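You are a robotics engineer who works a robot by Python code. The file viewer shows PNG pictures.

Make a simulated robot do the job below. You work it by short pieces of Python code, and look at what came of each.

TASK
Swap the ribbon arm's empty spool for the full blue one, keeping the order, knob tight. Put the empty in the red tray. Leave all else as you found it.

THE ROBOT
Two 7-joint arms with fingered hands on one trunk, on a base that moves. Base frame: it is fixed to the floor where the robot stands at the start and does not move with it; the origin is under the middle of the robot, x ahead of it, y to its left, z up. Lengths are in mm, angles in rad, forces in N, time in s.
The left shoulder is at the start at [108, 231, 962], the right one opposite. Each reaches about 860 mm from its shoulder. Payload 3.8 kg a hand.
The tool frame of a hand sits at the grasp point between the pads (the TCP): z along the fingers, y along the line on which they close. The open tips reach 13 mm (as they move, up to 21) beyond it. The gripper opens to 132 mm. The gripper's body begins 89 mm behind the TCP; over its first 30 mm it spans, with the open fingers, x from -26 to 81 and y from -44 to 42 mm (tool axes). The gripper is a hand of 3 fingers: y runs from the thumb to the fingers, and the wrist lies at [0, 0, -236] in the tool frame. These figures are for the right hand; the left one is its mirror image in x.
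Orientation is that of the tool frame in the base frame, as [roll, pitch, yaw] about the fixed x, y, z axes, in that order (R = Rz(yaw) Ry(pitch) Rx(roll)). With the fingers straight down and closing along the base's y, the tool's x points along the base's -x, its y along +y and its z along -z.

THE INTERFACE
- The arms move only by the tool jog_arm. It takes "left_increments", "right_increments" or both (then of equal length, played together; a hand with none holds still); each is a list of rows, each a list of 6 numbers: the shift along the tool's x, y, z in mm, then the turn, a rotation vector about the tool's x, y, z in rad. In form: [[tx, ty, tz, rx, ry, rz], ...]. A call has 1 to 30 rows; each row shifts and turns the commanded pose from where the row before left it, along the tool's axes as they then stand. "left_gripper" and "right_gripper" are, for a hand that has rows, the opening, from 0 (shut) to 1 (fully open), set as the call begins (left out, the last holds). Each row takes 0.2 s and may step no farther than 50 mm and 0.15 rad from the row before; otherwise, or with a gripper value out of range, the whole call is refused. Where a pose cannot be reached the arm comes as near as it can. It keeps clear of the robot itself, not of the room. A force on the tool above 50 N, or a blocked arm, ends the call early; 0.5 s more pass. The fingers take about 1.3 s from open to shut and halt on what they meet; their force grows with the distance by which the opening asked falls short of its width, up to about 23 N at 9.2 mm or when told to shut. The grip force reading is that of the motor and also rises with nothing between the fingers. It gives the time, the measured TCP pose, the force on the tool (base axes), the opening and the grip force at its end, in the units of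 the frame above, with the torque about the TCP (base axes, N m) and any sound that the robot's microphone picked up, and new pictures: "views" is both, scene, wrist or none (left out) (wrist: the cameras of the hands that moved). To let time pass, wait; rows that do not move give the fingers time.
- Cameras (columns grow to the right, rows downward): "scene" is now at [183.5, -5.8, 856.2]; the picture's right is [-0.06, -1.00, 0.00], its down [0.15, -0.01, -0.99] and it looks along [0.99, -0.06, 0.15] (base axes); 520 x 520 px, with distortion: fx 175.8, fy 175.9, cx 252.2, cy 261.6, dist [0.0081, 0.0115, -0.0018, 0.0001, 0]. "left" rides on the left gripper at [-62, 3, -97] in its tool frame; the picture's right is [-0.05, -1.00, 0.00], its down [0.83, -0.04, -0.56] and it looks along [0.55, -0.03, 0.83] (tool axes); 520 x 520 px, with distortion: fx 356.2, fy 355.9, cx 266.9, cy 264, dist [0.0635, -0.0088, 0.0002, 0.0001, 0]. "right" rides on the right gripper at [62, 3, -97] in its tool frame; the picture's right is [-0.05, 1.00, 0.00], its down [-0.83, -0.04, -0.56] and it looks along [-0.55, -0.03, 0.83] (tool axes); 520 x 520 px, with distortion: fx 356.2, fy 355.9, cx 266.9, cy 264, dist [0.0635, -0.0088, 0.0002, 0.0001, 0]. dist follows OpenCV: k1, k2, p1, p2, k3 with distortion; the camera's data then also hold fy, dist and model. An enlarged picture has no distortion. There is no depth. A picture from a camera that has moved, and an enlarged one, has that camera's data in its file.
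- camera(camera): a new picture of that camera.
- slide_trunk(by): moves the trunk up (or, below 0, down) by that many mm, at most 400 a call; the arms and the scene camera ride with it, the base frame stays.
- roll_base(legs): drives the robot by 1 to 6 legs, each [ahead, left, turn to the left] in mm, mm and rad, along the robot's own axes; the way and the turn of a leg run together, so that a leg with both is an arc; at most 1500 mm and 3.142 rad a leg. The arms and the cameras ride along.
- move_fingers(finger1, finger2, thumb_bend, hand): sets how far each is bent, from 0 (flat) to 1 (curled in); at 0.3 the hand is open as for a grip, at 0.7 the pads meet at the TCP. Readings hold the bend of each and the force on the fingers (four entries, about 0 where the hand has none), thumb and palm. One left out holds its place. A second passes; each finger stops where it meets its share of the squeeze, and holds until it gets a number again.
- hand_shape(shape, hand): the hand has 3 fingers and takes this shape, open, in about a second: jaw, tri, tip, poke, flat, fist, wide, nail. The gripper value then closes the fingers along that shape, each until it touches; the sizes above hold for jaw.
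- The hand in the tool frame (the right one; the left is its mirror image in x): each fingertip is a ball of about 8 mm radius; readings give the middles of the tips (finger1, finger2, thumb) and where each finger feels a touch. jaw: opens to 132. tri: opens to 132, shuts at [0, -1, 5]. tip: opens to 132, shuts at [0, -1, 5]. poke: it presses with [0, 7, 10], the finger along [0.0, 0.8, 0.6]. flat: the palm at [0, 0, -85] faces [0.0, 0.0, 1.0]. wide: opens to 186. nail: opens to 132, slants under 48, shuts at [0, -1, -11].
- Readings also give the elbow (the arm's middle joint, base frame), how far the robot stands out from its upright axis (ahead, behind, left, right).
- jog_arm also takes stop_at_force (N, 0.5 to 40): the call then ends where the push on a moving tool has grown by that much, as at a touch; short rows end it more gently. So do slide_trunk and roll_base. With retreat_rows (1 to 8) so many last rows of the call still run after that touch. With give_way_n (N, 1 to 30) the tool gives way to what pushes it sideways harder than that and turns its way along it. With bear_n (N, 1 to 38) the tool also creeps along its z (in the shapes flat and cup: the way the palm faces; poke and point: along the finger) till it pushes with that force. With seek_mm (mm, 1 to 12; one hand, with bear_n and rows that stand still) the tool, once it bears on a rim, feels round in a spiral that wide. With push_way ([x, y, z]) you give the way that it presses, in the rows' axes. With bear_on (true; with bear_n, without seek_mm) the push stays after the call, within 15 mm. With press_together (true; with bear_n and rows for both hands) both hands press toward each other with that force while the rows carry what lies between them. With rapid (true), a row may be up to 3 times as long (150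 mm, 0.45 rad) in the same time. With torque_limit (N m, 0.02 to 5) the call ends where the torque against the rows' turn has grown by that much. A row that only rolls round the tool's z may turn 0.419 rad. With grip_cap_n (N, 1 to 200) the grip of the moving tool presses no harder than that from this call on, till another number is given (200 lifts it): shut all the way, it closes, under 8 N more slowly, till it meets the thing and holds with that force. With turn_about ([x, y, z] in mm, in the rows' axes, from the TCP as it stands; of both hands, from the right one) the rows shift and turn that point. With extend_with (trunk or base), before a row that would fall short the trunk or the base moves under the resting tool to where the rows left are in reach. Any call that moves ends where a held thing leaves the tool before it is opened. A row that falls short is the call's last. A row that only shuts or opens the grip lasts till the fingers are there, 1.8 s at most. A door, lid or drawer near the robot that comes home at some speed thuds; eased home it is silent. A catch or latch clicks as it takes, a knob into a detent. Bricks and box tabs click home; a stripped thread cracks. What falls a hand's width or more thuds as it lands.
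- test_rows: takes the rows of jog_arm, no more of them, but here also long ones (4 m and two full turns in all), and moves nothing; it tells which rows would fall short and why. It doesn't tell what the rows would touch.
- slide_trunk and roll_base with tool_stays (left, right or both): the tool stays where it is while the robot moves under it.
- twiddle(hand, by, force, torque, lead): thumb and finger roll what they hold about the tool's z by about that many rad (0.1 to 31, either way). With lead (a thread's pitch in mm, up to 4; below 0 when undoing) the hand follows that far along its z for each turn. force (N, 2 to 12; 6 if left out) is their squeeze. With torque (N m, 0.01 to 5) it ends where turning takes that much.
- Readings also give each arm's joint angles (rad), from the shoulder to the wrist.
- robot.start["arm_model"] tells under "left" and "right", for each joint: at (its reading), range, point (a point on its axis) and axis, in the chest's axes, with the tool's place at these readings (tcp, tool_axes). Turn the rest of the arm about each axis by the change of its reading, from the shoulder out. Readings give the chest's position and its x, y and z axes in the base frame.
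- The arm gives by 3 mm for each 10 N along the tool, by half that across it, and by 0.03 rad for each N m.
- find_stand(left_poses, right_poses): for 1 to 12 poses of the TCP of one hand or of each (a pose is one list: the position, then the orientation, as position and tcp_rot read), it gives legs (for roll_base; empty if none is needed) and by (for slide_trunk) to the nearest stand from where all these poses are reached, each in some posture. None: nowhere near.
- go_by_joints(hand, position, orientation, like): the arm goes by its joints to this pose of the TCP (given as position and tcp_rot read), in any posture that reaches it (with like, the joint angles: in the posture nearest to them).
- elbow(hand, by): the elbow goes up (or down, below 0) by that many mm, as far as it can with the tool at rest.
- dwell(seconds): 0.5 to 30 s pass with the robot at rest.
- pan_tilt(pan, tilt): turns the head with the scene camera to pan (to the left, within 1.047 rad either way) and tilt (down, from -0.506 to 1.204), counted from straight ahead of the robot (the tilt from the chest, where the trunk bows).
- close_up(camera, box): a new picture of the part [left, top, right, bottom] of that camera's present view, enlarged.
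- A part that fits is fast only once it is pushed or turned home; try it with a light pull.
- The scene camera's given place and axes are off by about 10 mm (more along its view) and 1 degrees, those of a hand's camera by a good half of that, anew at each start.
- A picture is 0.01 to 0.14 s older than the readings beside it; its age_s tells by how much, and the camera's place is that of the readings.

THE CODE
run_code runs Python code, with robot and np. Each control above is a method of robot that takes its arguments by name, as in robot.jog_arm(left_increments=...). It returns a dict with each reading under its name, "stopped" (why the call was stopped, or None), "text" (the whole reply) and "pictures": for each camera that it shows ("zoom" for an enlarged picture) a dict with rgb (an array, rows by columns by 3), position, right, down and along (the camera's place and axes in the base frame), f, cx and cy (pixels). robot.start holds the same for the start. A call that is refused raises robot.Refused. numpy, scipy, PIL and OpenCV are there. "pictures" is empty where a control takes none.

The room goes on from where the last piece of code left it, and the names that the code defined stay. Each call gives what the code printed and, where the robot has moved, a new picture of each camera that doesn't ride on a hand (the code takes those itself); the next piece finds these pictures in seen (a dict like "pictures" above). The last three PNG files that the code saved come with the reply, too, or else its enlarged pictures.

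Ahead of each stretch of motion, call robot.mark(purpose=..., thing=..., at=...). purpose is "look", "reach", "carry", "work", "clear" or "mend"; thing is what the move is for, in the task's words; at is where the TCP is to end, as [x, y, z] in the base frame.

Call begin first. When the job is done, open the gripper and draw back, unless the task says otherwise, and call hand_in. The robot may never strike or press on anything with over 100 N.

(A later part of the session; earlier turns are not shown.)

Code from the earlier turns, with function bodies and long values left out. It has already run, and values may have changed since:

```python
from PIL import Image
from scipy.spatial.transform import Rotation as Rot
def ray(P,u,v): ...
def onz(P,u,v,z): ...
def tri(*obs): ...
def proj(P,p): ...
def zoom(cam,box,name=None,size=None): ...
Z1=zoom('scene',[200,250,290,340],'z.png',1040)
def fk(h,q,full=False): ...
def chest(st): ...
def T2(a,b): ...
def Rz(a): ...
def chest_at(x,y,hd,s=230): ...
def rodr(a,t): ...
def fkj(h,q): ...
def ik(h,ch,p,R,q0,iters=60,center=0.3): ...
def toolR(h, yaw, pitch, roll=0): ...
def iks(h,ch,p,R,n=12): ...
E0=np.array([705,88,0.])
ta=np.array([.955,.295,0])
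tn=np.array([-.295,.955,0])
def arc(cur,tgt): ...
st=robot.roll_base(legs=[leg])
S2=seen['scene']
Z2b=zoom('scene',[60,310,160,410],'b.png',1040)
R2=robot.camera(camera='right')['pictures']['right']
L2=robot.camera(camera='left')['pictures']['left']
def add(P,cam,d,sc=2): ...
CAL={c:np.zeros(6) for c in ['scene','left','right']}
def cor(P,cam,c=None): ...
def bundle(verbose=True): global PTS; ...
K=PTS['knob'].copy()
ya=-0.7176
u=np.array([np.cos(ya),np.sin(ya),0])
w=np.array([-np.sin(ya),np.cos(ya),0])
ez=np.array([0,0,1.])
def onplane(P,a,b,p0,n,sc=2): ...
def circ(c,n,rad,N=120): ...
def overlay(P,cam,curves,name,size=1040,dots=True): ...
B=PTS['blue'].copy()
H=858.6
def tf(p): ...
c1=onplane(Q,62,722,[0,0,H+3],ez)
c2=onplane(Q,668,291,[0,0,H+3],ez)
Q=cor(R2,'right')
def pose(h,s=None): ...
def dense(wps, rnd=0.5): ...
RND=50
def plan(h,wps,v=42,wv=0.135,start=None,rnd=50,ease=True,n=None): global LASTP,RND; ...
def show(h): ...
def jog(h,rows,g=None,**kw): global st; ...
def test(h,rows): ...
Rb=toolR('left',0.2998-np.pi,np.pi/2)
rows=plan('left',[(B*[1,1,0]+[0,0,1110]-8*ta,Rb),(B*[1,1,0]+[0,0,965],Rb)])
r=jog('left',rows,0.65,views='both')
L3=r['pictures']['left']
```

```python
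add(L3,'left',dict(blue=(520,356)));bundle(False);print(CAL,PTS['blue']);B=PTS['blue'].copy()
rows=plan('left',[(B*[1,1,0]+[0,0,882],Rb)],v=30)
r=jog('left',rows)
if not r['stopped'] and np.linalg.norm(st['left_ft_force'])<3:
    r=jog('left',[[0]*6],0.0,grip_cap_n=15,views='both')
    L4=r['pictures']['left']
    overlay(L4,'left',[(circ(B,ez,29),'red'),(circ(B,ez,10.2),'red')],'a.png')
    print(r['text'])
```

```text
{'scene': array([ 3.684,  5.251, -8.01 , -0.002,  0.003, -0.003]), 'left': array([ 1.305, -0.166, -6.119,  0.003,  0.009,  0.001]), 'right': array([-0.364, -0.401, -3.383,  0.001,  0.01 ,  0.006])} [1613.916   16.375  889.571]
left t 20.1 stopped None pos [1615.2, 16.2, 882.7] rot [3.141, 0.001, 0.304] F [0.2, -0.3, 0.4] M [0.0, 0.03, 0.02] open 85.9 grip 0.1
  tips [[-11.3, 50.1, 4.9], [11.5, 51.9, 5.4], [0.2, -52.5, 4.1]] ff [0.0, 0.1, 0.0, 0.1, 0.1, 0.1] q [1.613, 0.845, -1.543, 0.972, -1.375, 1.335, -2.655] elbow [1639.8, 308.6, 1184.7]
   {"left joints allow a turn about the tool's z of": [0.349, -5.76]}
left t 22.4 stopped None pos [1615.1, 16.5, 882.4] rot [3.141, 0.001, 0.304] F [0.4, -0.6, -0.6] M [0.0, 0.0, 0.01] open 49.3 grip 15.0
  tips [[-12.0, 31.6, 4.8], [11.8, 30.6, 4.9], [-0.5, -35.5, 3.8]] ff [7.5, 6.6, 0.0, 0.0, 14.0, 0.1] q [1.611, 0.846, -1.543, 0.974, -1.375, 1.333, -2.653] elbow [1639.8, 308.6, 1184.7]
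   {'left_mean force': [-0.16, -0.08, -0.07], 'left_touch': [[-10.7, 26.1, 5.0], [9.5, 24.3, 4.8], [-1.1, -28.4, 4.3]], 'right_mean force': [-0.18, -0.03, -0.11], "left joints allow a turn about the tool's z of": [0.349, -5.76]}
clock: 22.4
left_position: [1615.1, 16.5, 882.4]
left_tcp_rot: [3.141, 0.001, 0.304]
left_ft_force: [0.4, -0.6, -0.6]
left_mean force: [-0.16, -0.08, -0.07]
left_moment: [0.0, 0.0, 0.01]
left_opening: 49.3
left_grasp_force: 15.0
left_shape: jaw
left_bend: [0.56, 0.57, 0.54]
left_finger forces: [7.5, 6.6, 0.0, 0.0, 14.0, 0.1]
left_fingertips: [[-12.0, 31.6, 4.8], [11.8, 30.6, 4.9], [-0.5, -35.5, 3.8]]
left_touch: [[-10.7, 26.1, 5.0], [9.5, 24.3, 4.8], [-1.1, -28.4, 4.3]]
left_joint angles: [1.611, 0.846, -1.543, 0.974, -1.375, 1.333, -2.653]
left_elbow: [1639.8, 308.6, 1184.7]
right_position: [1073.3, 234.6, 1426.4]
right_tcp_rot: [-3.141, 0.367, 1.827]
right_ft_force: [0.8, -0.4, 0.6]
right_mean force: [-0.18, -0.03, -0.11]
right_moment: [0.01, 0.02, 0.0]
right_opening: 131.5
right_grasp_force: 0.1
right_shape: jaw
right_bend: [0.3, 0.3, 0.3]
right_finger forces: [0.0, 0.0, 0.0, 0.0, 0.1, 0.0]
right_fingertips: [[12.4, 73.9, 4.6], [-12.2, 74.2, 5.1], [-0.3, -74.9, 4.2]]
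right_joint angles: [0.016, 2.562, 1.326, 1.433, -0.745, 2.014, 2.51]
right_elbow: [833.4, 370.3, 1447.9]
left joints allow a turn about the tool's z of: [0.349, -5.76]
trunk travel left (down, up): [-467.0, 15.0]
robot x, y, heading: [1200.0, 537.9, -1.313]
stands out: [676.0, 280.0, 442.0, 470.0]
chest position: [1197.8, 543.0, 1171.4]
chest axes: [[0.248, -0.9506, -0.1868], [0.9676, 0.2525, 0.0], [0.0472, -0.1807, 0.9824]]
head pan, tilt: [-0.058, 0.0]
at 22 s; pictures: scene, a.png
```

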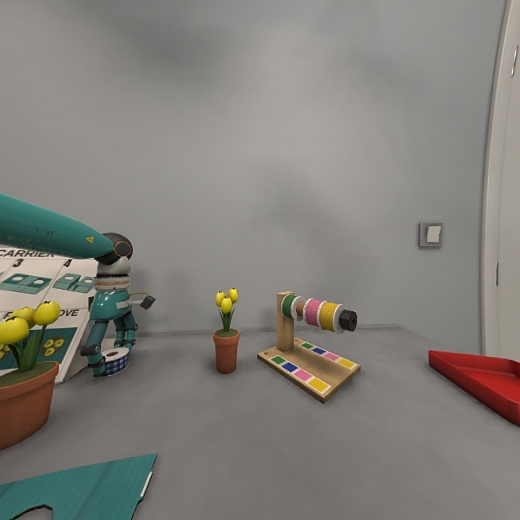

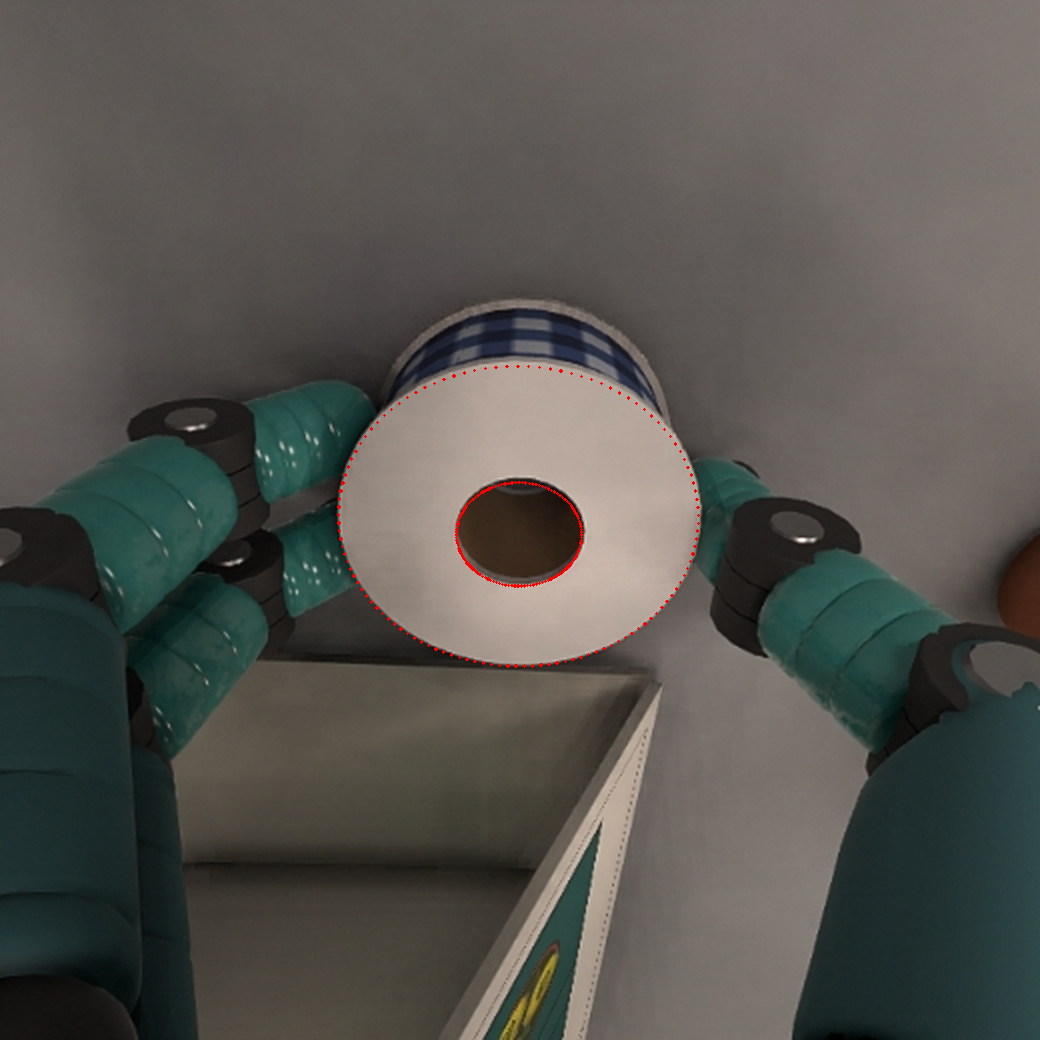

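```python
K=PTS['knob'].copy();print(K)
def W(a,b,z): return K*[1,1,0]+a*u+b*w+[0,0,z]
def follow(h,ch,q,wps,start):
    global RND;RND=1
    D,_=dense([start]+wps);worst=(9,0);qs=[]
    for i,(p,R) in enumerate(D[::5]+[D[-1]]):
        q,e,m,el=ik(h,ch,p,R,q,14,0.2);worst=(min(worst[0],m),max(worst[1],e))
    return q,np.round(worst,2),el
Rh={h:toolR(h,ya,0) for h in ['left','right']};Rv={h:toolR(h,ya,np.pi/2) for h in ['left','right']}
for d,lat,hd,s in [(620,0,-0.72,230),(620,70,-0.8,230),(600,120,-0.85,230),(620,70,-0.72,230),(620,70,-0.8,170)]:
    b=W(-d,lat,0);ch=chest_at(b[0],b[1],hd,s);print('stand',d,lat,hd,s,b,tf(b))
    for h,nm,p,R in [('left','pre',W(-45,0,981),Rh['left']),('left','deep',W(90,0,981),Rh['left']),('right','pre',W(-45,0,981),Rh['right']),('right','deep',W(95,0,981),Rh['right']),('right','y',W(-195,-15,882),Rv['right']),('right','tray',[865,-65,890],Rv['right'])]:
        q0={'left':[1.3,0.2,-1.2,1.4,-0.5,-1,1],'right':[1.3,0.5,-1.2,1.6,-0.5,-0.8,-2.5]}[h]
        if nm in('y','tray'): q0=[1.8,0.6,-1.5,1.6,-1.4,1.3,-0.4]
        q0b={'left':[1.6,0.2,-1.8,1.4,-2.5,1.4,0.5],'right':[1.6,0.6,-1.7,1.6,2.5,.8,0.5]}[h]
        for qq in [q0,q0b][:1 if nm in('y','tray') else 2]:
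            q,e,m,el=ik(h,ch,p,R,qq,80);print('  ',h,nm,q,round(e,1),round(m,2),el[2].round())
```

```text
[1121.845  -16.176  982.464]
stand 620 0 -0.72 230 [654.746 391.522   0.   ] [  41.546 -304.689    0.   ]
   left pre [ 0.466 -0.123 -0.524  1.782 -1.023 -0.822  2.445] 0.0 0.28 867.0
   left pre [ 2.107  0.143 -2.378  1.793 -2.743  1.669  1.184] 0.0 0.12 1253.0
   left deep [ 0.825 -0.17  -0.224  1.263 -1.073 -0.595  2.599] 0.0 0.23 923.0
   left deep [ 1.955  0.189 -2.371  1.275 -2.862  1.258  1.018] 1.9 0.0 1210.0
   right pre [ 1.788  0.386 -2.014  1.802  0.016 -1.76  -2.402] 0.0 0.25 1181.0
   right pre [ 0.575  0.035 -0.662  1.785  2.18   0.993 -0.553] 0.0 0.44 875.0
   right deep [ 1.663  0.365 -1.855  1.254 -0.096 -1.271 -2.528] 0.0 0.47 1142.0
   right deep [ 0.896 -0.022 -0.434  1.235  2.171  0.732 -0.38 ] 0.0 0.38 934.0
   right y [ 1.773  0.633 -1.6    1.731 -1.522  1.253 -0.125] 0.0 0.75 1210.0
   right tray [ 1.578  1.117 -1.483  1.846 -1.556  1.305 -0.512] 0.0 0.67 1204.0
stand 620 70 -0.8 230 [700.776 444.259   0.   ] [ 101.063 -341.474    0.   ]
   left pre [ 0.577 -0.129 -0.616  1.658 -1.131 -0.996  2.607] 0.0 0.27 880.0
   left pre [ 2.107  0.059 -2.332  1.667 -2.609  1.656  1.128] 0.0 0.23 1244.0
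   left deep [ 0.918 -0.134 -0.358  1.148 -1.137 -0.775  2.806] 0.0 0.2 941.0
   left deep [ 1.892  0.156 -2.255  1.16  -2.828  1.29   0.875] 0.0 0.03 1189.0
   right pre [ 1.671  0.549 -1.929  1.887 -0.196 -1.667 -2.517] 0.0 0.34 1161.0
   right pre [ 0.576  0.18  -0.661  1.868  2.327  0.944 -0.555] 0.0 0.53 878.0
   right deep [ 1.642  0.45  -1.844  1.315 -0.192 -1.191 -2.505] 0.0 0.5 1143.0
   right deep [ 0.889  0.092 -0.491  1.297  2.316  0.679 -0.399] 0.0 0.49 934.0
   right y [ 1.738  0.732 -1.586  1.785 -1.542  1.261 -0.252] 0.0 0.73 1208.0
   right tray [ 1.554  1.152 -1.468  1.76  -1.536  1.308 -0.719] 0.0 0.7 1203.0
stand 600 120 -0.85 230 [748.723 468.777   0.   ] [ 154.085 -350.744    0.   ]
   left pre [ 0.629 -0.159 -0.697  1.588 -1.19  -1.13   2.683] 0.0 0.24 888.0
   left pre [ 2.124 -0.027 -2.3    1.594 -2.495  1.675  1.102] 0.0 0.27 1239.0
   left deep [ 0.95  -0.143 -0.452  1.115 -1.147 -0.909  2.875] 0.0 0.13 947.0
   left deep [ 1.905  0.087 -2.252  1.126 -2.736  1.342  0.847] 0.0 0.13 1186.0
   right pre [ 1.583  0.672 -1.876  1.989 -0.332 -1.621 -2.588] 0.0 0.39 1146.0
   right pre [ 0.558  0.321 -0.689  1.971  2.412  0.943 -0.522] 0.0 0.45 884.0
   right deep [ 1.625  0.543 -1.841  1.435 -0.264 -1.187 -2.493] 0.0 0.51 1147.0
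   right deep [ 0.864  0.226 -0.585  1.418  2.433  0.701 -0.381] 0.0 0.43 934.0
   right y [ 1.703  0.829 -1.57   1.884 -1.574  1.269 -0.299] 0.0 0.63 1207.0
   right tray [ 1.517  1.214 -1.442  1.765 -1.537  1.31  -0.83 ] 0.0 0.7 1202.0
stand 620 70 -0.72 230 [700.776 444.259   0.   ] [ 101.063 -341.474    0.   ]
   left pre [ 0.62  -0.162 -0.662  1.59  -1.118 -0.978  2.633] 0.0 0.24 888.0
   left pre [ 2.105  0.006 -2.296  1.598 -2.647  1.613  1.08 ] 0.0 0.22 1238.0
   left deep [ 0.994 -0.171 -0.426  1.03  -1.142 -0.767  2.89 ] 0.0 0.11 958.0
   left deep [ 1.884  0.056 -2.242  1.041 -2.832  1.216  0.844] 0.0 0.03 1176.0
   right pre [ 1.625  0.639 -1.91   1.953 -0.219 -1.724 -2.54 ] 0.0 0.28 1155.0
   right pre [ 0.515  0.21  -0.605  1.932  2.313  0.964 -0.575] 0.0 0.55 872.0
   right deep [ 1.621  0.56  -1.842  1.415 -0.194 -1.258 -2.51 ] 0.0 0.49 1148.0
   right deep [ 0.824  0.152 -0.445  1.396  2.339  0.717 -0.442] 0.0 0.52 923.0
   right y [ 1.699  0.834 -1.568  1.866 -1.569  1.27  -0.193] 0.0 0.65 1206.0
   right tray [ 1.483  1.271 -1.417  1.843 -1.554  1.31  -0.681] 0.0 0.67 1203.0
stand 620 70 -0.8 170 [700.776 444.259   0.   ] [ 101.063 -341.474    0.   ]
   left pre [ 0.738 -0.134 -0.59   1.825 -1.034 -1.114  2.403] 0.0 0.27 824.0
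   left pre [ 2.348  0.187 -2.256  1.84  -2.569  1.698  1.076] 0.0 0.29 1236.0
   left deep [ 1.026 -0.127 -0.31   1.368 -0.978 -0.863  2.528] 0.0 0.27 877.0
   left deep [ 2.123  0.309 -2.17   1.385 -2.813  1.371  0.8  ] 0.0 0.05 1180.0
   right pre [ 1.978  0.626 -1.972  2.059 -0.037 -1.732 -2.483] 0.0 0.27 1165.0
   right pre [ 0.731  0.172 -0.6    2.037  2.446  1.087 -0.755] 0.0 0.42 821.0
   right deep [ 1.907  0.575 -1.882  1.525 -0.065 -1.267 -2.536] 0.0 0.47 1139.0
   right deep [ 1.02   0.15  -0.463  1.505  2.51   0.83  -0.617] 0.0 0.35 877.0
   right y [ 1.931  0.831 -1.513  1.887 -1.452  1.356 -0.206] 0.0 0.63 1178.0
   right tray [ 1.74   1.272 -1.402  1.864 -1.456  1.418 -0.686] 0.0 0.59 1168.0
at 22 s; pictures: none, as the robot has not moved
```

```python
STAND=np.r_[W(-600,120,0)[:2],-0.85]
cur=np.array(st['robot x, y, heading'])
def ride(p,R,frm,to):
    Rr=Rz(to[2]-frm[2]);return np.r_[to[:2],0]+Rr@(np.array(p)-np.r_[frm[:2],0]),Rr@R
pk,Rk=ride(W(-30,260,1100),toolR('left',ya+np.pi/2-0.1,np.pi/2),STAND,cur)
p0,R0_=pose('left');p1=p0+[0,0,125]
dr=(ya+np.pi/2-0.1+cur[2]-STAND[2])-(0.2998-np.pi);print(dr,tf(pk))
rows=plan('left',[(p1,R0_),(p1*.55+pk*.45+[0,0,35],Rz(dr*.45)@R0_),(pk,Rk)],v=40,wv=0.145,rnd=30)
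test('left',rows)
print(np.array([np.r_[tf(p[0]),np.arctan2(-p[1][1,0],-p[1][0,0])] for p in LASTP]))
```

```text
3.1319889803846896 [ 796.349  271.104 1100.   ]
26 every row is in reach
left fingertips at the last pose, as now bent (base frame): [[1548.0, 95.0, 1096.0], [1525.0, 88.0, 1096.0], [1555.0, 28.0, 1097.0]]
[[ 848.053  336.762  882.4     -2.838]
 [ 848.053  336.762  905.543   -2.838]
 [ 848.053  336.762  944.115   -2.838]
 [ 847.987  336.678  982.685   -2.834]
 [ 845.815  333.919 1007.95    -2.702]
 [ 843.506  330.988 1020.433   -2.562]
 [ 841.198  328.057 1029.766   -2.422]
 [ 838.89   325.126 1037.595   -2.283]
 [ 836.582  322.195 1045.201   -2.143]
 [ 834.273  319.263 1052.807   -2.003]
 [ 831.965  316.332 1060.267   -1.863]
 [ 829.656  313.399 1066.626   -1.723]
 [ 827.345  310.466 1071.939   -1.583]
 [ 825.034  307.531 1076.398   -1.444]
 [ 822.723  304.595 1080.166   -1.304]
 [ 820.41   301.659 1083.355   -1.164]
 [ 818.098  298.722 1086.039   -1.024]
 [ 815.785  295.785 1088.288   -0.884]
 [ 813.471  292.847 1090.164   -0.744]
 [ 811.158  289.909 1091.688   -0.605]
 [ 808.844  286.971 1093.001   -0.465]
 [ 806.53   284.032 1094.297   -0.325]
 [ 804.216  281.094 1095.593   -0.185]
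 [ 801.902  278.156 1096.889   -0.045]
 [ 799.588  275.217 1098.185    0.094]
 [ 797.274  272.279 1099.482    0.234]
 [ 796.349  271.104 1100.       0.29 ]]
at 22 s; pictures: scene
```

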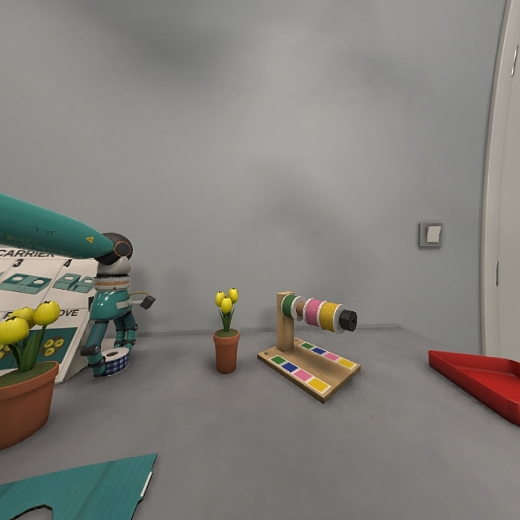

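```python
robot.mark(purpose="carry",thing="full blue spool",at=[float(x) for x in pk])
r=jog('left',rows)
if not r['stopped'] and st['left_opening']>45:
    leg=arc(st['robot x, y, heading'],STAND);print(leg)
    robot.mark(purpose="carry",thing="full blue spool",at=[float(x) for x in W(-30,260,1100)])
    st=robot.roll_base(legs=[leg]);print(st['text'])
    L5=robot.camera(camera='left')['pictures']['left'];R5=robot.camera(camera='right')['pictures']['right']
    Image.fromarray(np.hstack([L5['rgb'],R5['rgb']])).save('c.png')
```

```text
left t 28.1 stopped None pos [1544.5, 61.6, 1100.4] rot [-3.141, -0.005, -2.853] F [-0.3, -0.3, -0.6] M [0.0, 0.0, -0.03] open 49.5 grip 14.9
  tips [[-12.0, 31.6, 4.8], [11.8, 30.6, 4.9], [-0.5, -35.5, 3.8]] ff [7.5, 6.5, 0.0, 0.0, 13.8, 0.0] q [2.122, 1.014, -1.733, 1.299, -1.087, 1.543, 0.684] elbow [1639.6, 348.3, 1329.3]
   {'left_touch': [[-11.2, 26.9, 5.6], [9.4, 25.3, 5.5], [-0.6, -28.9, 3.9]], "left joints allow a turn about the tool's z of": [3.665, -2.443]}
[-152.35915563463084, -434.7335934939981, 0.46299999999999997]
clock: 32.2
left_position: [1279.8, 206.3, 1101.8]
left_tcp_rot: [3.141, -0.003, -2.376]
left_ft_force: [0.3, 0.5, -0.4]
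left_moment: [-0.01, -0.03, 0.0]
left_opening: 49.5
left_grasp_force: 15.0
left_shape: jaw
left_bend: [0.56, 0.57, 0.54]
left_finger forces: [7.5, 6.4, 0.0, 0.1, 13.9, 0.0]
left_fingertips: [[-12.0, 31.6, 4.8], [11.8, 30.6, 4.9], [-0.5, -35.5, 3.8]]
left_touch: [[-10.7, 26.2, 4.5], [8.4, 24.9, 4.8], [-1.1, -29.5, 3.7]]
left_joint angles: [2.124, 1.016, -1.733, 1.299, -1.087, 1.543, 0.682]
left_elbow: [1228.1, 503.8, 1328.9]
right_position: [782.4, 143.0, 1425.9]
right_tcp_rot: [3.139, 0.368, 2.305]
right_ft_force: [-0.1, -0.3, -0.1]
right_moment: [0.01, 0.02, -0.02]
right_opening: 131.5
right_grasp_force: 0.1
right_shape: jaw
right_bend: [0.3, 0.3, 0.3]
right_finger forces: [0.0, 0.0, 0.1, 0.1, 0.1, 0.1]
right_fingertips: [[12.4, 73.9, 4.6], [-12.2, 74.2, 5.1], [-0.3, -74.9, 4.2]]
right_joint angles: [0.021, 2.562, 1.328, 1.429, -0.745, 2.018, 2.512]
right_elbow: [508.9, 151.6, 1448.1]
trunk travel left (down, up): [-467.0, 15.0]
robot x, y, heading: [753.7, 471.6, -0.836]
stands out: [619.0, 280.0, 453.0, 470.0]
chest position: [750.5, 473.2, 1170.6]
chest axes: [[0.658, -0.7284, -0.1909], [0.7422, 0.6702, 0.0007], [0.1274, -0.1421, 0.9816]]
head pan, tilt: [-0.058, 0.0]
at 32 s; pictures: scene, c.png
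```

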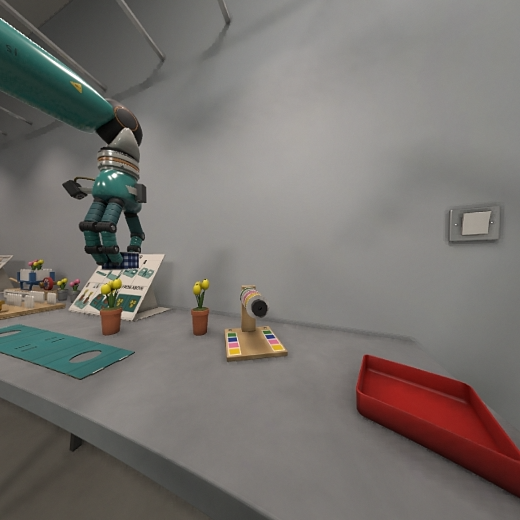

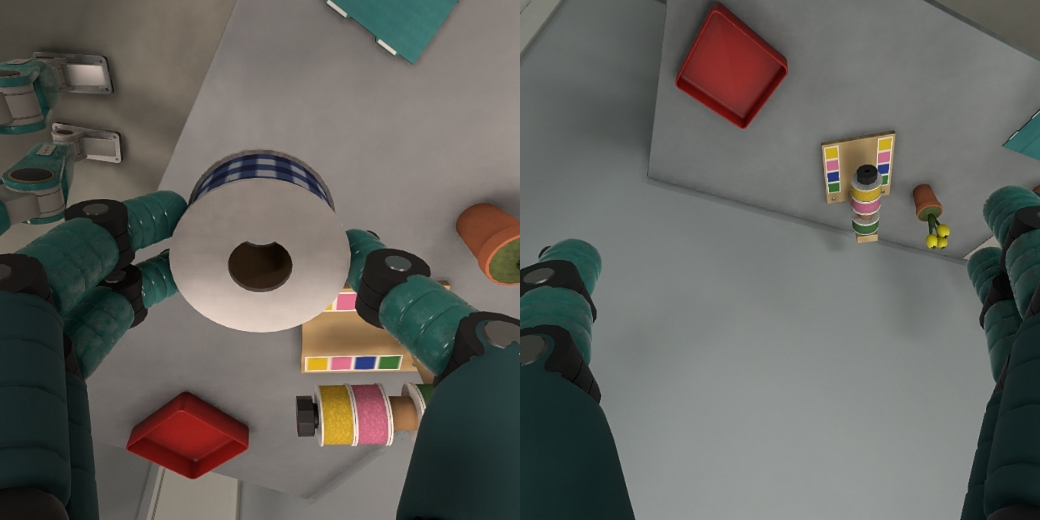

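```python
S5=seen['scene']
Z5s=zoom('scene',[212,278,300,366],'a.png',1040)
Z5l=zoom('left',[280,320,440,480],'b.png',1040)
Z5r=zoom('right',[285,120,415,250],'c.png',1040)
```

```text
at 32 s; pictures: a.png, b.png, c.png
```

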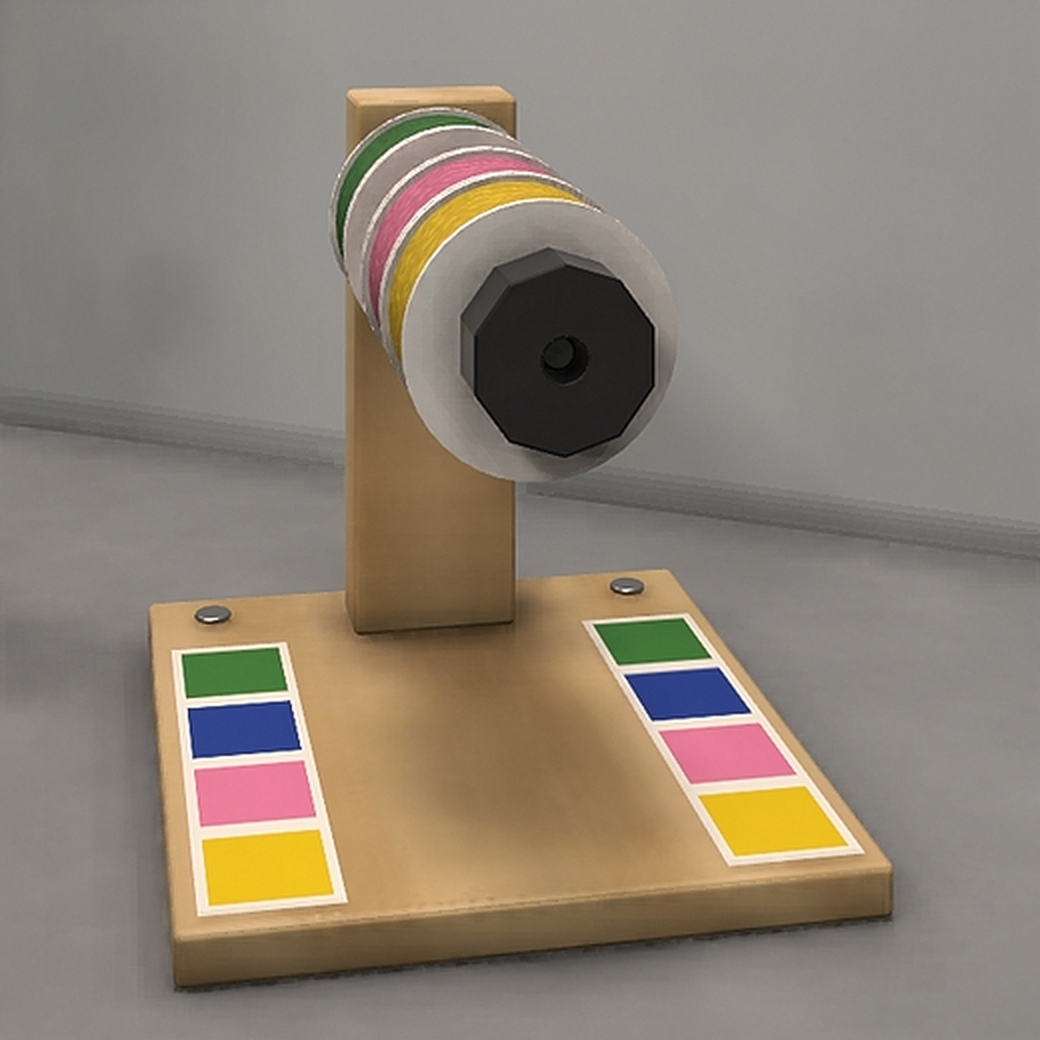

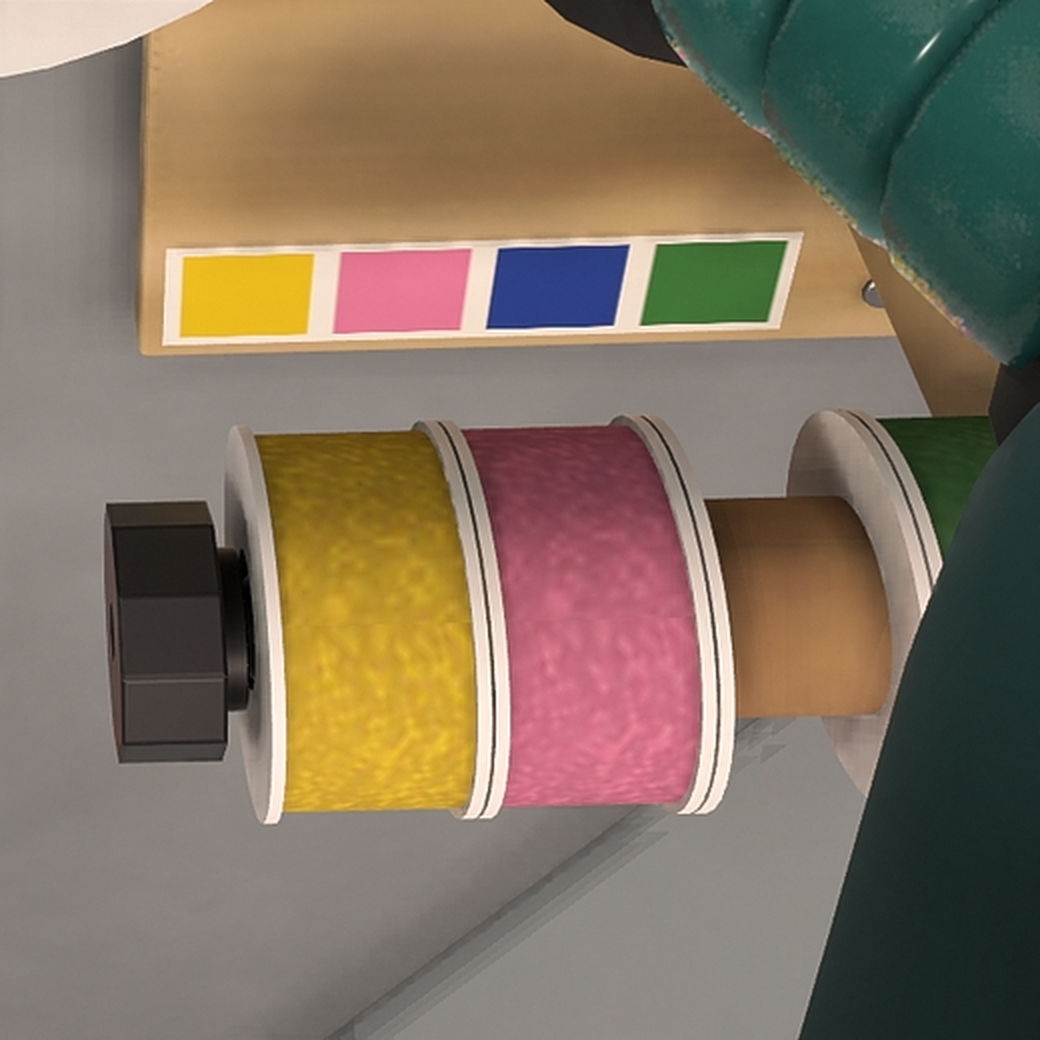

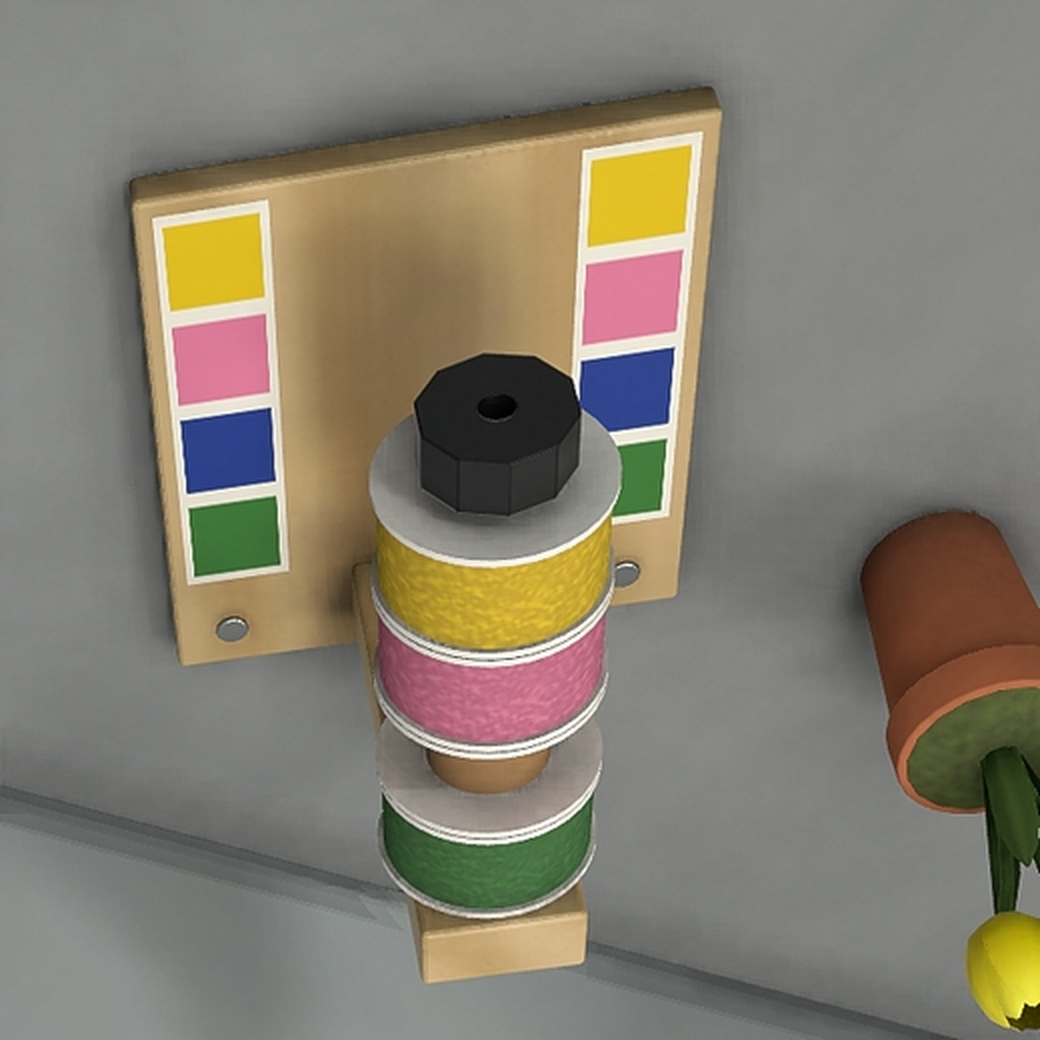

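```python
add(Z5s,'scene',dict(Lfo=(197,916),Lfi=(347,902),Lbo=(171,650),Lbi=(288,642),Rfi=(728,865),Rfo=(865,852),Rbi=(582,621),Rbo=(692,614),sL=(212,613),sR=(626,585),knob=(565,359),pLb=(347,91),pLf=(356,105),pRf=(516,100),pRb=(502,87)))
add(Z5l,'left',dict(Rfi=(165,249),Rfo=(162,345),Rbi=(803,232),Rbo=(779,328),knob=(112,632)))
add(Z5r,'right',dict(Rfo=(152,217),Rfi=(269,200),Rbo=(188,585),Rbi=(288,571),Lfi=(583,150),Lfo=(703,131),Lbo=(669,518),sR=(232,629),sL=(625,574),knob=(497,407),pRb=(425,982),pLb=(585,964),pLf=(587,914),pRf=(422,933)))
bundle()
K=PTS['knob'].copy()
d=(PTS['Lbo']-PTS['Lfo']+PTS['Lbi']-PTS['Lfi']+PTS['Rbo']-PTS['Rfo']+PTS['Rbi']-PTS['Rfi']);ya=np.arctan2(d[1],d[0]);print(ya)
u=np.array([np.cos(ya),np.sin(ya),0]);w=np.array([-np.sin(ya),np.cos(ya),0])
def uw(p): return np.array([(p-K)@u,(p-K)@w,p[2]-K[2]])
for n in PTS: print(n,uw(PTS[n]))
cv=[(circ(K,u,19),'red'),(circ(K+15*u,u,19),'red'),(circ(K+19*u,u,12),'cyan')]+[(circ(K+a*u-2*ez,u,29),'lime') for a in [21.5,53.5,86,118.5]]
overlay(Z5l,'left',cv,'b.png');overlay(Z5s,'scene',cv,'a.png')
```

```text
rms 0.6726653733693956
scene [ 1.084  5.268 -9.854] [-0.084  0.269 -0.332]
left [ 0.81   0.746 -3.005] [ 0.172  0.723 -0.252]
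right [ 2.874 -0.343 -6.338] [0.06  0.423 0.279]
Lbi [1263.181  -84.052  869.46 ] [0.4, 0.6, 0.2, 1.2]
Lbo [1282.978  -61.875  869.439] [0.7, 0.7, 0.3, 0.7, 1.5]
Lfi [1164.403    1.686  869.355] [0.4, 1.2, 0.1, 0.4, 2.1, 0.3, 0.9]
Lfo [1183.873   24.302  869.377] [0.3, 1.3, 0.1, 0.5, 2.0, 0.5, 0.4]
Rbi [1210.677 -145.223  869.521] [0.7, 0.9, 0.7, 0.6, 1.6]
Rbo [1191.528 -167.702  869.453] [1.7, 1.0, 1.7, 2.2, 0.4, 1.6]
Rfi [1111.812  -59.077  869.505] [0.2, 0.5, 0.8, 0.5, 0.4, 0.4, 0.6]
Rfo [1092.107  -81.752  869.502] [0.7, 1.1, 1.9, 0.9, 0.3, 0.7, 1.0]
blue [1616.234   17.293  888.304] [1.3, 0.5, 0.2, 0.4]
knob [1122.862  -14.991  982.621] [0.7, 0.5, 1.1, 0.5, 1.1, 0.1, 0.6, 1.1]
pLb [1267.473 -111.638 1012.02 ] [0.0, 0.7, 0.4, 0.3, 1.9]
pLf [1252.218  -98.802 1011.088] [1.1, 0.1, 0.7, 1.5]
pRb [1239.555 -144.429 1011.949] [0.7, 1.7, 0.8, 1.1, 0.7]
pRf [1224.276 -131.697 1011.48 ] [2.1, 0.9, 0.5, 0.5]
sL [1290.379  -83.868  870.558] [0.4, 1.0, 1.1, 0.5, 0.6, 0.6]
sR [1214.451 -171.915  870.742] [0.3, 0.8, 1.2, 0.7, 1.4]
-0.715048201566976
Lbi [ 151.23    39.855 -113.161]
Lbo [ 151.637   69.581 -113.182]
Lfi [  20.431   39.829 -113.267]
Lfo [  20.305   69.671 -113.244]
Rbi [ 151.693  -40.756 -113.101]
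Rbo [ 151.973  -70.285 -113.169]
Rfi [  20.562  -40.532 -113.117]
Rfo [  20.55   -70.573 -113.12 ]
blue [351.36  347.858 -94.317]
knob [0. 0. 0.]
pLb [172.557  21.84   29.399]
pLf [152.623  21.531  28.467]
pRb [172.977 -21.223  29.328]
pRf [153.093 -21.628  28.859]
sL [ 171.645   57.827 -112.063]
sR [ 172.044  -58.436 -111.879]
at 32 s; pictures: b.png, a.png
```

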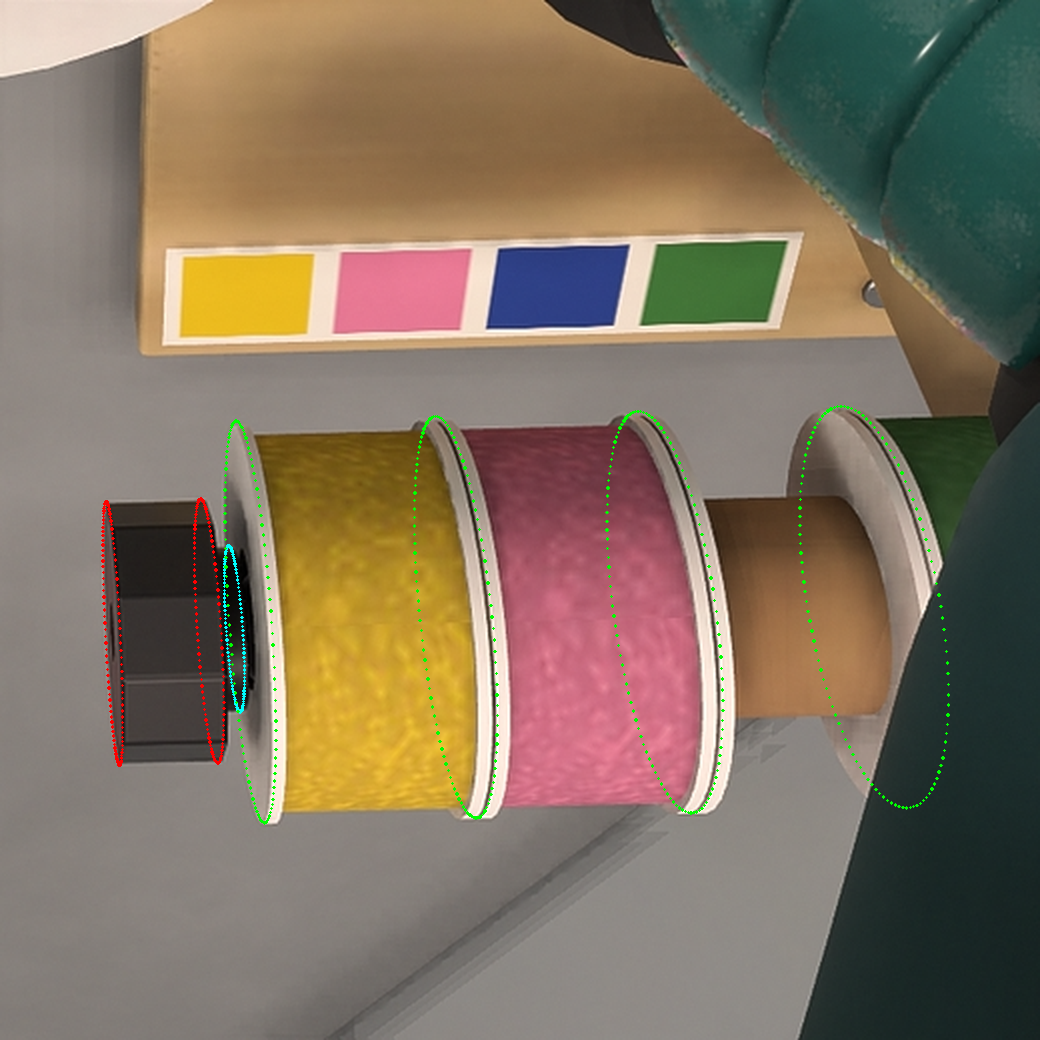

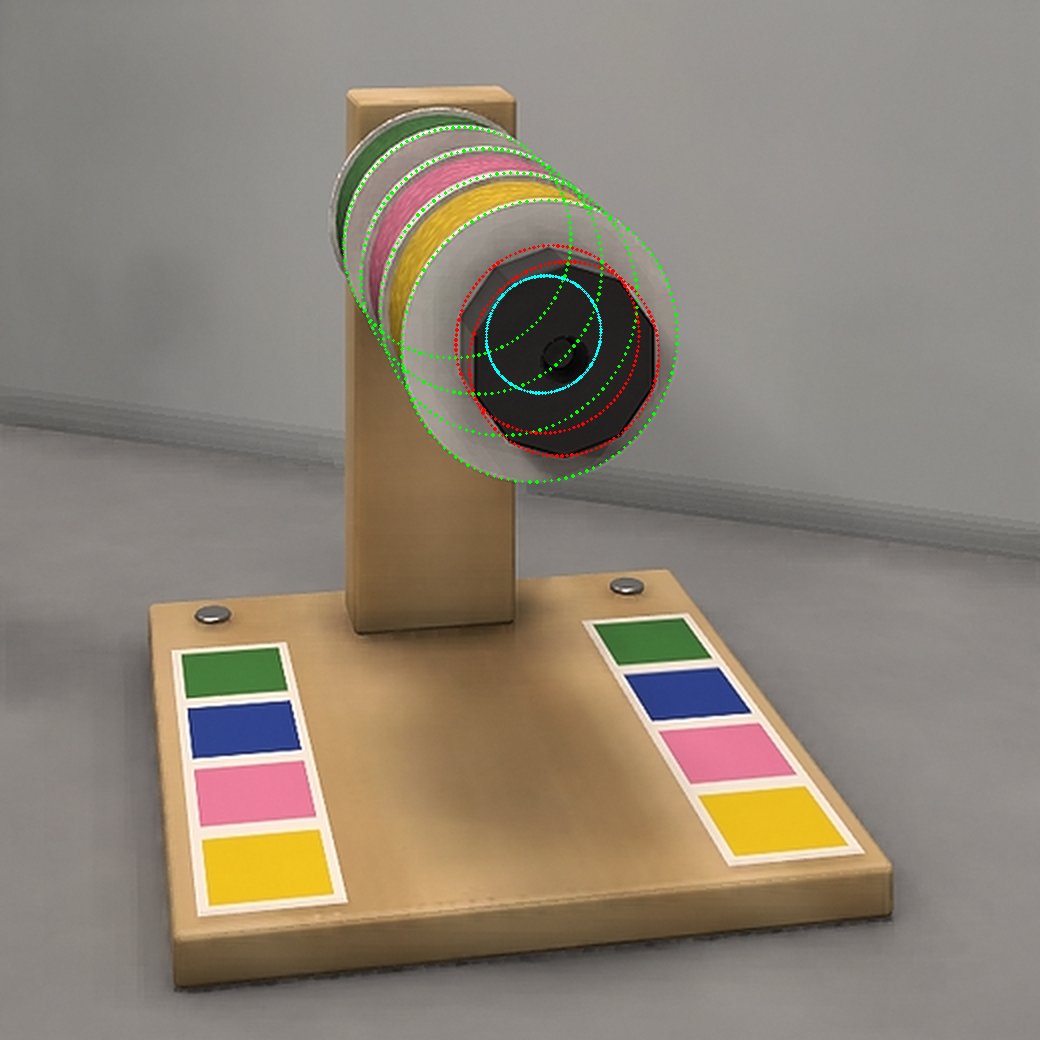

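```python
ch=chest(st);qR=np.array(st['right_joint angles'])
def W(a,b,z): return K*[1,1,0]+a*u+b*w+[0,0,z]
ZA=K[2]
Q=cor(S5,'scene');pl,Rl=pose('left');print('camera reach',Rl.T@(onplane(Q,62,184,pl,Rl[:,1],1)-pl),Rl.T@(onplane(Q,76,199,pl,Rl[:,1],1)-pl))
for nm,p,R in [('pre',W(-60,0,ZA),toolR('right',ya,0,-0.95)),('knob',W(3,0,ZA),toolR('right',ya,0,-0.95))]:
    print(nm)
    for q,m,el in iks('right',ch,p,R,30):
        tr=np.array([ch[0]+ch[1]@fkj('right',qR+(q-qR)*t)[0] for t in np.linspace(0,1,21)])
        dl=(tr[-1]-tr[0])/np.linalg.norm(tr[-1]-tr[0]);dev=np.linalg.norm(np.cross(tr-tr[0],dl),axis=1).max()
        print(q,round(m,2),uw(el),'dev',dev.round(),'minz',tr[:,2].min().round())
rows=plan('right',[(W(-150,-60,1100),toolR('right',ya,0.6,-1.9)),(W(-60,0,ZA),toolR('right',ya,0,-0.95))]);test('right',rows)
```

```text
camera reach [ -96.101    0.    -124.491] [-75.317   0.    -99.514]
pre
[ 0.42   0.198 -0.562  2.035 -0.715 -0.84   1.465] 0.48 [-511.562 -167.39  -122.899] dev 311.0 minz 983.0
[ 0.58   0.417 -0.76   2.043  2.418  1.037 -1.4  ] 0.44 [-466.673 -229.04   -89.152] dev 338.0 minz 983.0
[ 2.152  0.228 -2.556  2.036  0.206 -1.731 -2.724] 0.01 [-277.609  -66.026  290.991] dev 267.0 minz 923.0
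knob
[ 0.568  0.173 -0.499  1.821 -0.677 -0.767  1.504] 0.57 [-463.597 -158.567 -106.214] dev 347.0 minz 983.0
[ 0.706  0.385 -0.717  1.828  2.467  0.942 -1.351] 0.4 [-427.048 -216.208  -71.776] dev 377.0 minz 983.0
[ 2.07   0.34  -2.476  1.827  0.094 -1.544 -2.879] 0.09 [-270.713 -106.473  276.864] dev 286.0 minz 942.0
19 right hand would fall short: row 6, 7, 8, 9, 10, 11, 12, 13, 14, 15, 17 (row 6: joint 2, 7 at its end (1 is at the shoulder); short by 40.0 mm and 0.14 rad; another posture of the arm reaches the last pose; with extend_with the robot looks for a place from which the rows are in reach)
right fingertips at the last pose, as now bent (base frame): [[1059.0, -4.0, 1049.0], [1046.0, -18.0, 1035.0], [1108.0, 55.0, 921.0]]
at 32 s; pictures: scene
```

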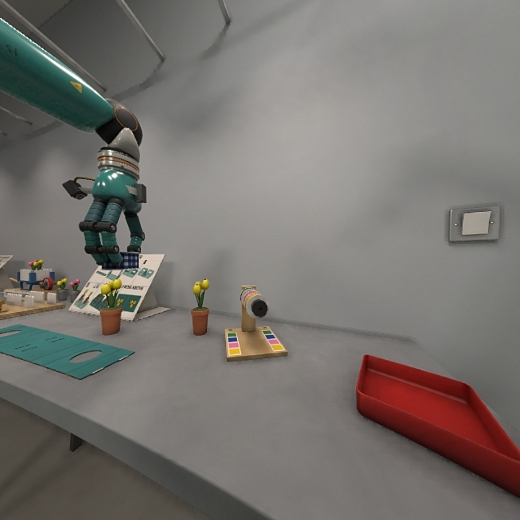

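```python
def ikq3(h,ch,p,R,q0,q3,j=2):
    cp,cR=ch;pc=cR.T@(np.array(p)-cp);Rc=cR.T@R;q=np.array(q0,float);q[j]=q3;idx=[i for i in range(7) if i!=j]
    for k in range(60):
        P,Rt,pts,J=fkj(h,q);e=np.r_[pc-P,300*Rot.from_matrix(Rc@Rt.T).as_rotvec()]
        if np.linalg.norm(e)<0.01: break
        J=J[:,idx];dq=J.T@np.linalg.solve(J@J.T+10*np.eye(6),e);q[idx]+=dq*min(1,0.3/np.abs(dq).max())
    return q,np.linalg.norm(e),cp+cR@pts[3]
for nm,p,R,q0 in [('pre',W(-60,0,ZA),toolR('right',ya,0),[0.42,0.2,-0.56,2.03,-0.7,-0.84,2.4]),('deep',W(89,0,ZA),toolR('right',ya,0),[0.8,0.2,-0.56,1.5,-0.7,-0.8,2.4]),('down',W(-130,75,882),toolR('right',ya,np.pi/2),[1.0,0.5,-0.8,1.8,1.0,-1.8,2.4]),('tray',[865,-65,890],toolR('right',ya,np.pi/2),[1.0,0.9,-0.8,1.8,1.0,-1.8,2.4])]:
    print(nm);q=q0
    for q3 in [-0.6,-0.9,-1.2,-1.5,-1.8,-2.1]:
        q,e,el=ikq3('right',ch,p,R,q,q3);print('  ',q,round(e,1),uw(el))
```

```text
pre
   [ 0.45   0.246 -0.6    2.036 -0.722 -0.881  2.476] 0.0 [-502.909 -181.367 -117.725]
   [ 0.7    0.532 -0.9    2.049 -0.702 -1.157  2.844] 0.0 [-436.77  -257.321  -58.939]
   [ 0.963  0.686 -1.2    2.058 -0.625 -1.361  3.116] 0.0 [-381.733 -286.369    9.922]
   [ 1.232  0.745 -1.5    2.062 -0.521 -1.518  3.358] 0.0 [-337.847 -285.652   77.914]
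   [ 1.501  0.725 -1.8    2.06  -0.389 -1.641  3.608] 0.0 [-302.963 -261.712  144.392]
   [ 1.768  0.618 -2.1    2.053 -0.209 -1.73   3.901] 0.0 [-277.706 -212.17   209.815]
deep
   [ 0.851  0.267 -0.6    1.472 -0.68  -0.734  2.757] 0.0 [-383.673 -175.9    -51.256]
   [ 1.009  0.448 -0.9    1.481 -0.612 -0.896  3.047] 0.0 [-352.267 -217.723   -3.673]
   [ 1.195  0.56  -1.2    1.487 -0.517 -1.026  3.295] 0.0 [-323.65  -236.006   51.186]
   [ 1.396  0.606 -1.5    1.49  -0.408 -1.127  3.524] 0.0 [-299.664 -234.106  106.727]
   [ 1.599  0.59  -1.8    1.489 -0.283 -1.203  3.751] 0.0 [-280.972 -214.388  159.927]
   [ 1.794  0.509 -2.1    1.484 -0.138 -1.251  3.993] 0.0 [-268.724 -176.985  208.181]
down
   [ 1.159  0.176 -0.6    1.457  0.774 -2.041  2.474] 0.0 [-316.301 -128.095   19.708]
   [ 1.322  0.363 -0.9    1.466  1.117 -1.819  2.646] 0.0 [-292.116 -168.84    75.17 ]
   [ 1.514  0.48  -1.2    1.472  1.379 -1.582  2.726] 0.0 [-276.635 -185.562  138.222]
   [ 1.719  0.528 -1.5    1.475  1.61  -1.347  2.744] 0.0 [-269.531 -181.312  200.789]
   [ 1.927  0.511 -1.8    1.474  1.852 -1.117  2.705] 0.0 [-270.288 -158.593  258.818]
   [ 2.127  0.427 -2.1    1.469  2.158 -0.897  2.585] 0.0 [-279.227 -118.016  308.578]
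tray
   [ 0.97   0.987 -0.6    1.755  1.246 -1.811  2.23 ] 0.0 [-409.403 -363.018   82.2  ]
   [ 1.142  1.133 -0.9    1.764  1.409 -1.604  2.282] 0.0 [-406.4   -378.958  138.593]
   [ 1.342  1.214 -1.2    1.77   1.528 -1.432  2.3  ] 0.0 [-401.202 -381.096  186.135]
   [ 1.554  1.246 -1.5    1.773  1.63  -1.279  2.299] 0.0 [-394.635 -374.854  227.595]
   [ 1.768  1.234 -1.8    1.772  1.736 -1.131  2.281] 0.0 [-386.627 -361.631  266.06 ]
   [ 1.975  1.178 -2.1    1.767  1.867 -0.974  2.238] 0.0 [-376.542 -339.956  303.841]
at 32 s; pictures: none, as the robot has not moved
```

```python
Rk0=toolR('right',ya,0,-np.pi/5)
qT,e,el=ikq3('right',ch,W(-70,0,ZA),Rk0,[1.05,0.7,-1.3,2.06,-0.59,-1.42,2.57],-1.35);print(qT,e,uw(el))
def trace(qa,qb):
    tr=[fkj('right',qa+(qb-qa)*t) for t in np.linspace(0,1,13)]
    P=np.array([ch[0]+ch[1]@x[0] for x in tr]);dl=(P[-1]-P[0])/np.linalg.norm(P[-1]-P[0])
    for x,p in zip(tr,P): print(uw(p).round(),'tf',tf(p).round(),'dev',np.linalg.norm(np.cross(p-P[0],dl)).round(),'wrist',uw(ch[0]+ch[1]@x[2][5]).round(),'elbow',uw(ch[0]+ch[1]@x[2][3]).round())
trace(qR,qT)
```

```text
[ 1.08   0.729 -1.35   2.091 -0.591 -1.465  2.595] 0.0009825267831112124 [-362.362 -290.916   40.388]
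[-361. -104.  442.] tf [  90.  -30. 1425.] dev 0.0 wrist [-446.  -95.  663.] elbow [-573. -278.  464.]
[-310. -134.  442.] tf [  91.   29. 1424.] dev 54.0 wrist [-427. -176.  643.] elbow [-591. -319.  438.]
[-259. -172.  441.] tf [  86.   92. 1424.] dev 115.0 wrist [-407. -255.  606.] elbow [-603. -357.  404.]
[-209. -215.  434.] tf [  76.  157. 1417.] dev 176.0 wrist [-383. -325.  551.] elbow [-607. -389.  363.]
[-161. -256.  415.] tf [  66.  220. 1398.] dev 232.0 wrist [-354. -377.  480.] elbow [-602. -415.  317.]
[-115. -288.  382.] tf [  64.  276. 1365.] dev 277.0 wrist [-321. -403.  398.] elbow [-589. -432.  269.]
[ -72. -303.  335.] tf [  74.  321. 1318.] dev 304.0 wrist [-286. -401.  313.] elbow [-567. -440.  220.]
[ -34. -296.  278.] tf [ 100.  349. 1260.] dev 309.0 wrist [-253. -369.  231.] elbow [-539. -437.  174.]
[  -5. -264.  214.] tf [ 142.  357. 1197.] dev 289.0 wrist [-229. -312.  158.] elbow [-505. -425.  133.]
[   9. -210.  150.] tf [ 195.  340. 1133.] dev 242.0 wrist [-220. -237.   99.] elbow [-468. -403.   98.]
[   4. -140.   91.] tf [ 252.  299. 1074.] dev 172.0 wrist [-229. -152.   54.] elbow [-431. -373.   71.]
[-23. -66.  41.] tf [ 300.  237. 1023.] dev 88.0 wrist [-259.  -70.   22.] elbow [-395. -335.   52.]
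[-70.   0.  -0.] tf [332. 162. 983.] dev 0.0 wrist [-306.    0.   -0.] elbow [-362. -291.   40.]
at 32 s; pictures: none, as the robot has not moved
```

```python
def eul(R): return [float(x) for x in Rot.from_matrix(R).as_euler('xyz')]
def fl(p): return [float(x) for x in p]
pT=W(-90,-30,1030)
qT,e,el=ikq3('right',ch,pT,Rk0,qT,-1.3);print(qT,e,uw(el))
robot.mark(purpose="reach",thing="knob",at=fl(W(3,0,ZA)))
try:
    st=robot.go_by_joints(hand='right',position=fl(pT),orientation=eul(Rk0),like=fl(qT));show('right');print(uw(pose('right')[0]))
except robot.Refused as ex: print('refused',ex)
```

```text
[ 1.112  0.869 -1.3    2.279 -0.499 -1.506  2.549] 8.53046200040305e-06 [-371.694 -324.508   72.115]
right t 37.6 stopped None pos [1035.6, 20.8, 1029.6] rot [1.571, -0.938, 0.854] F [0.2, -0.4, 0.2] M [0.01, 0.0, 0.0] open 131.6 grip 0.0
  tips [[12.4, 73.9, 4.6], [-12.2, 74.2, 5.1], [-0.3, -74.9, 4.2]] ff [0.0, 0.0, 0.1, 0.0, 0.1, 0.1] q [1.021, 0.845, -1.206, 2.276, -0.524, -1.457, 2.473] elbow [621.1, -6.2, 1034.5]
   {'left_touch': [[-10.7, 25.8, 5.1], [9.4, 25.1, 5.4], [-0.7, -28.5, 4.6]]}
[-89.354 -30.189  46.979]
at 38 s; pictures: scene
```

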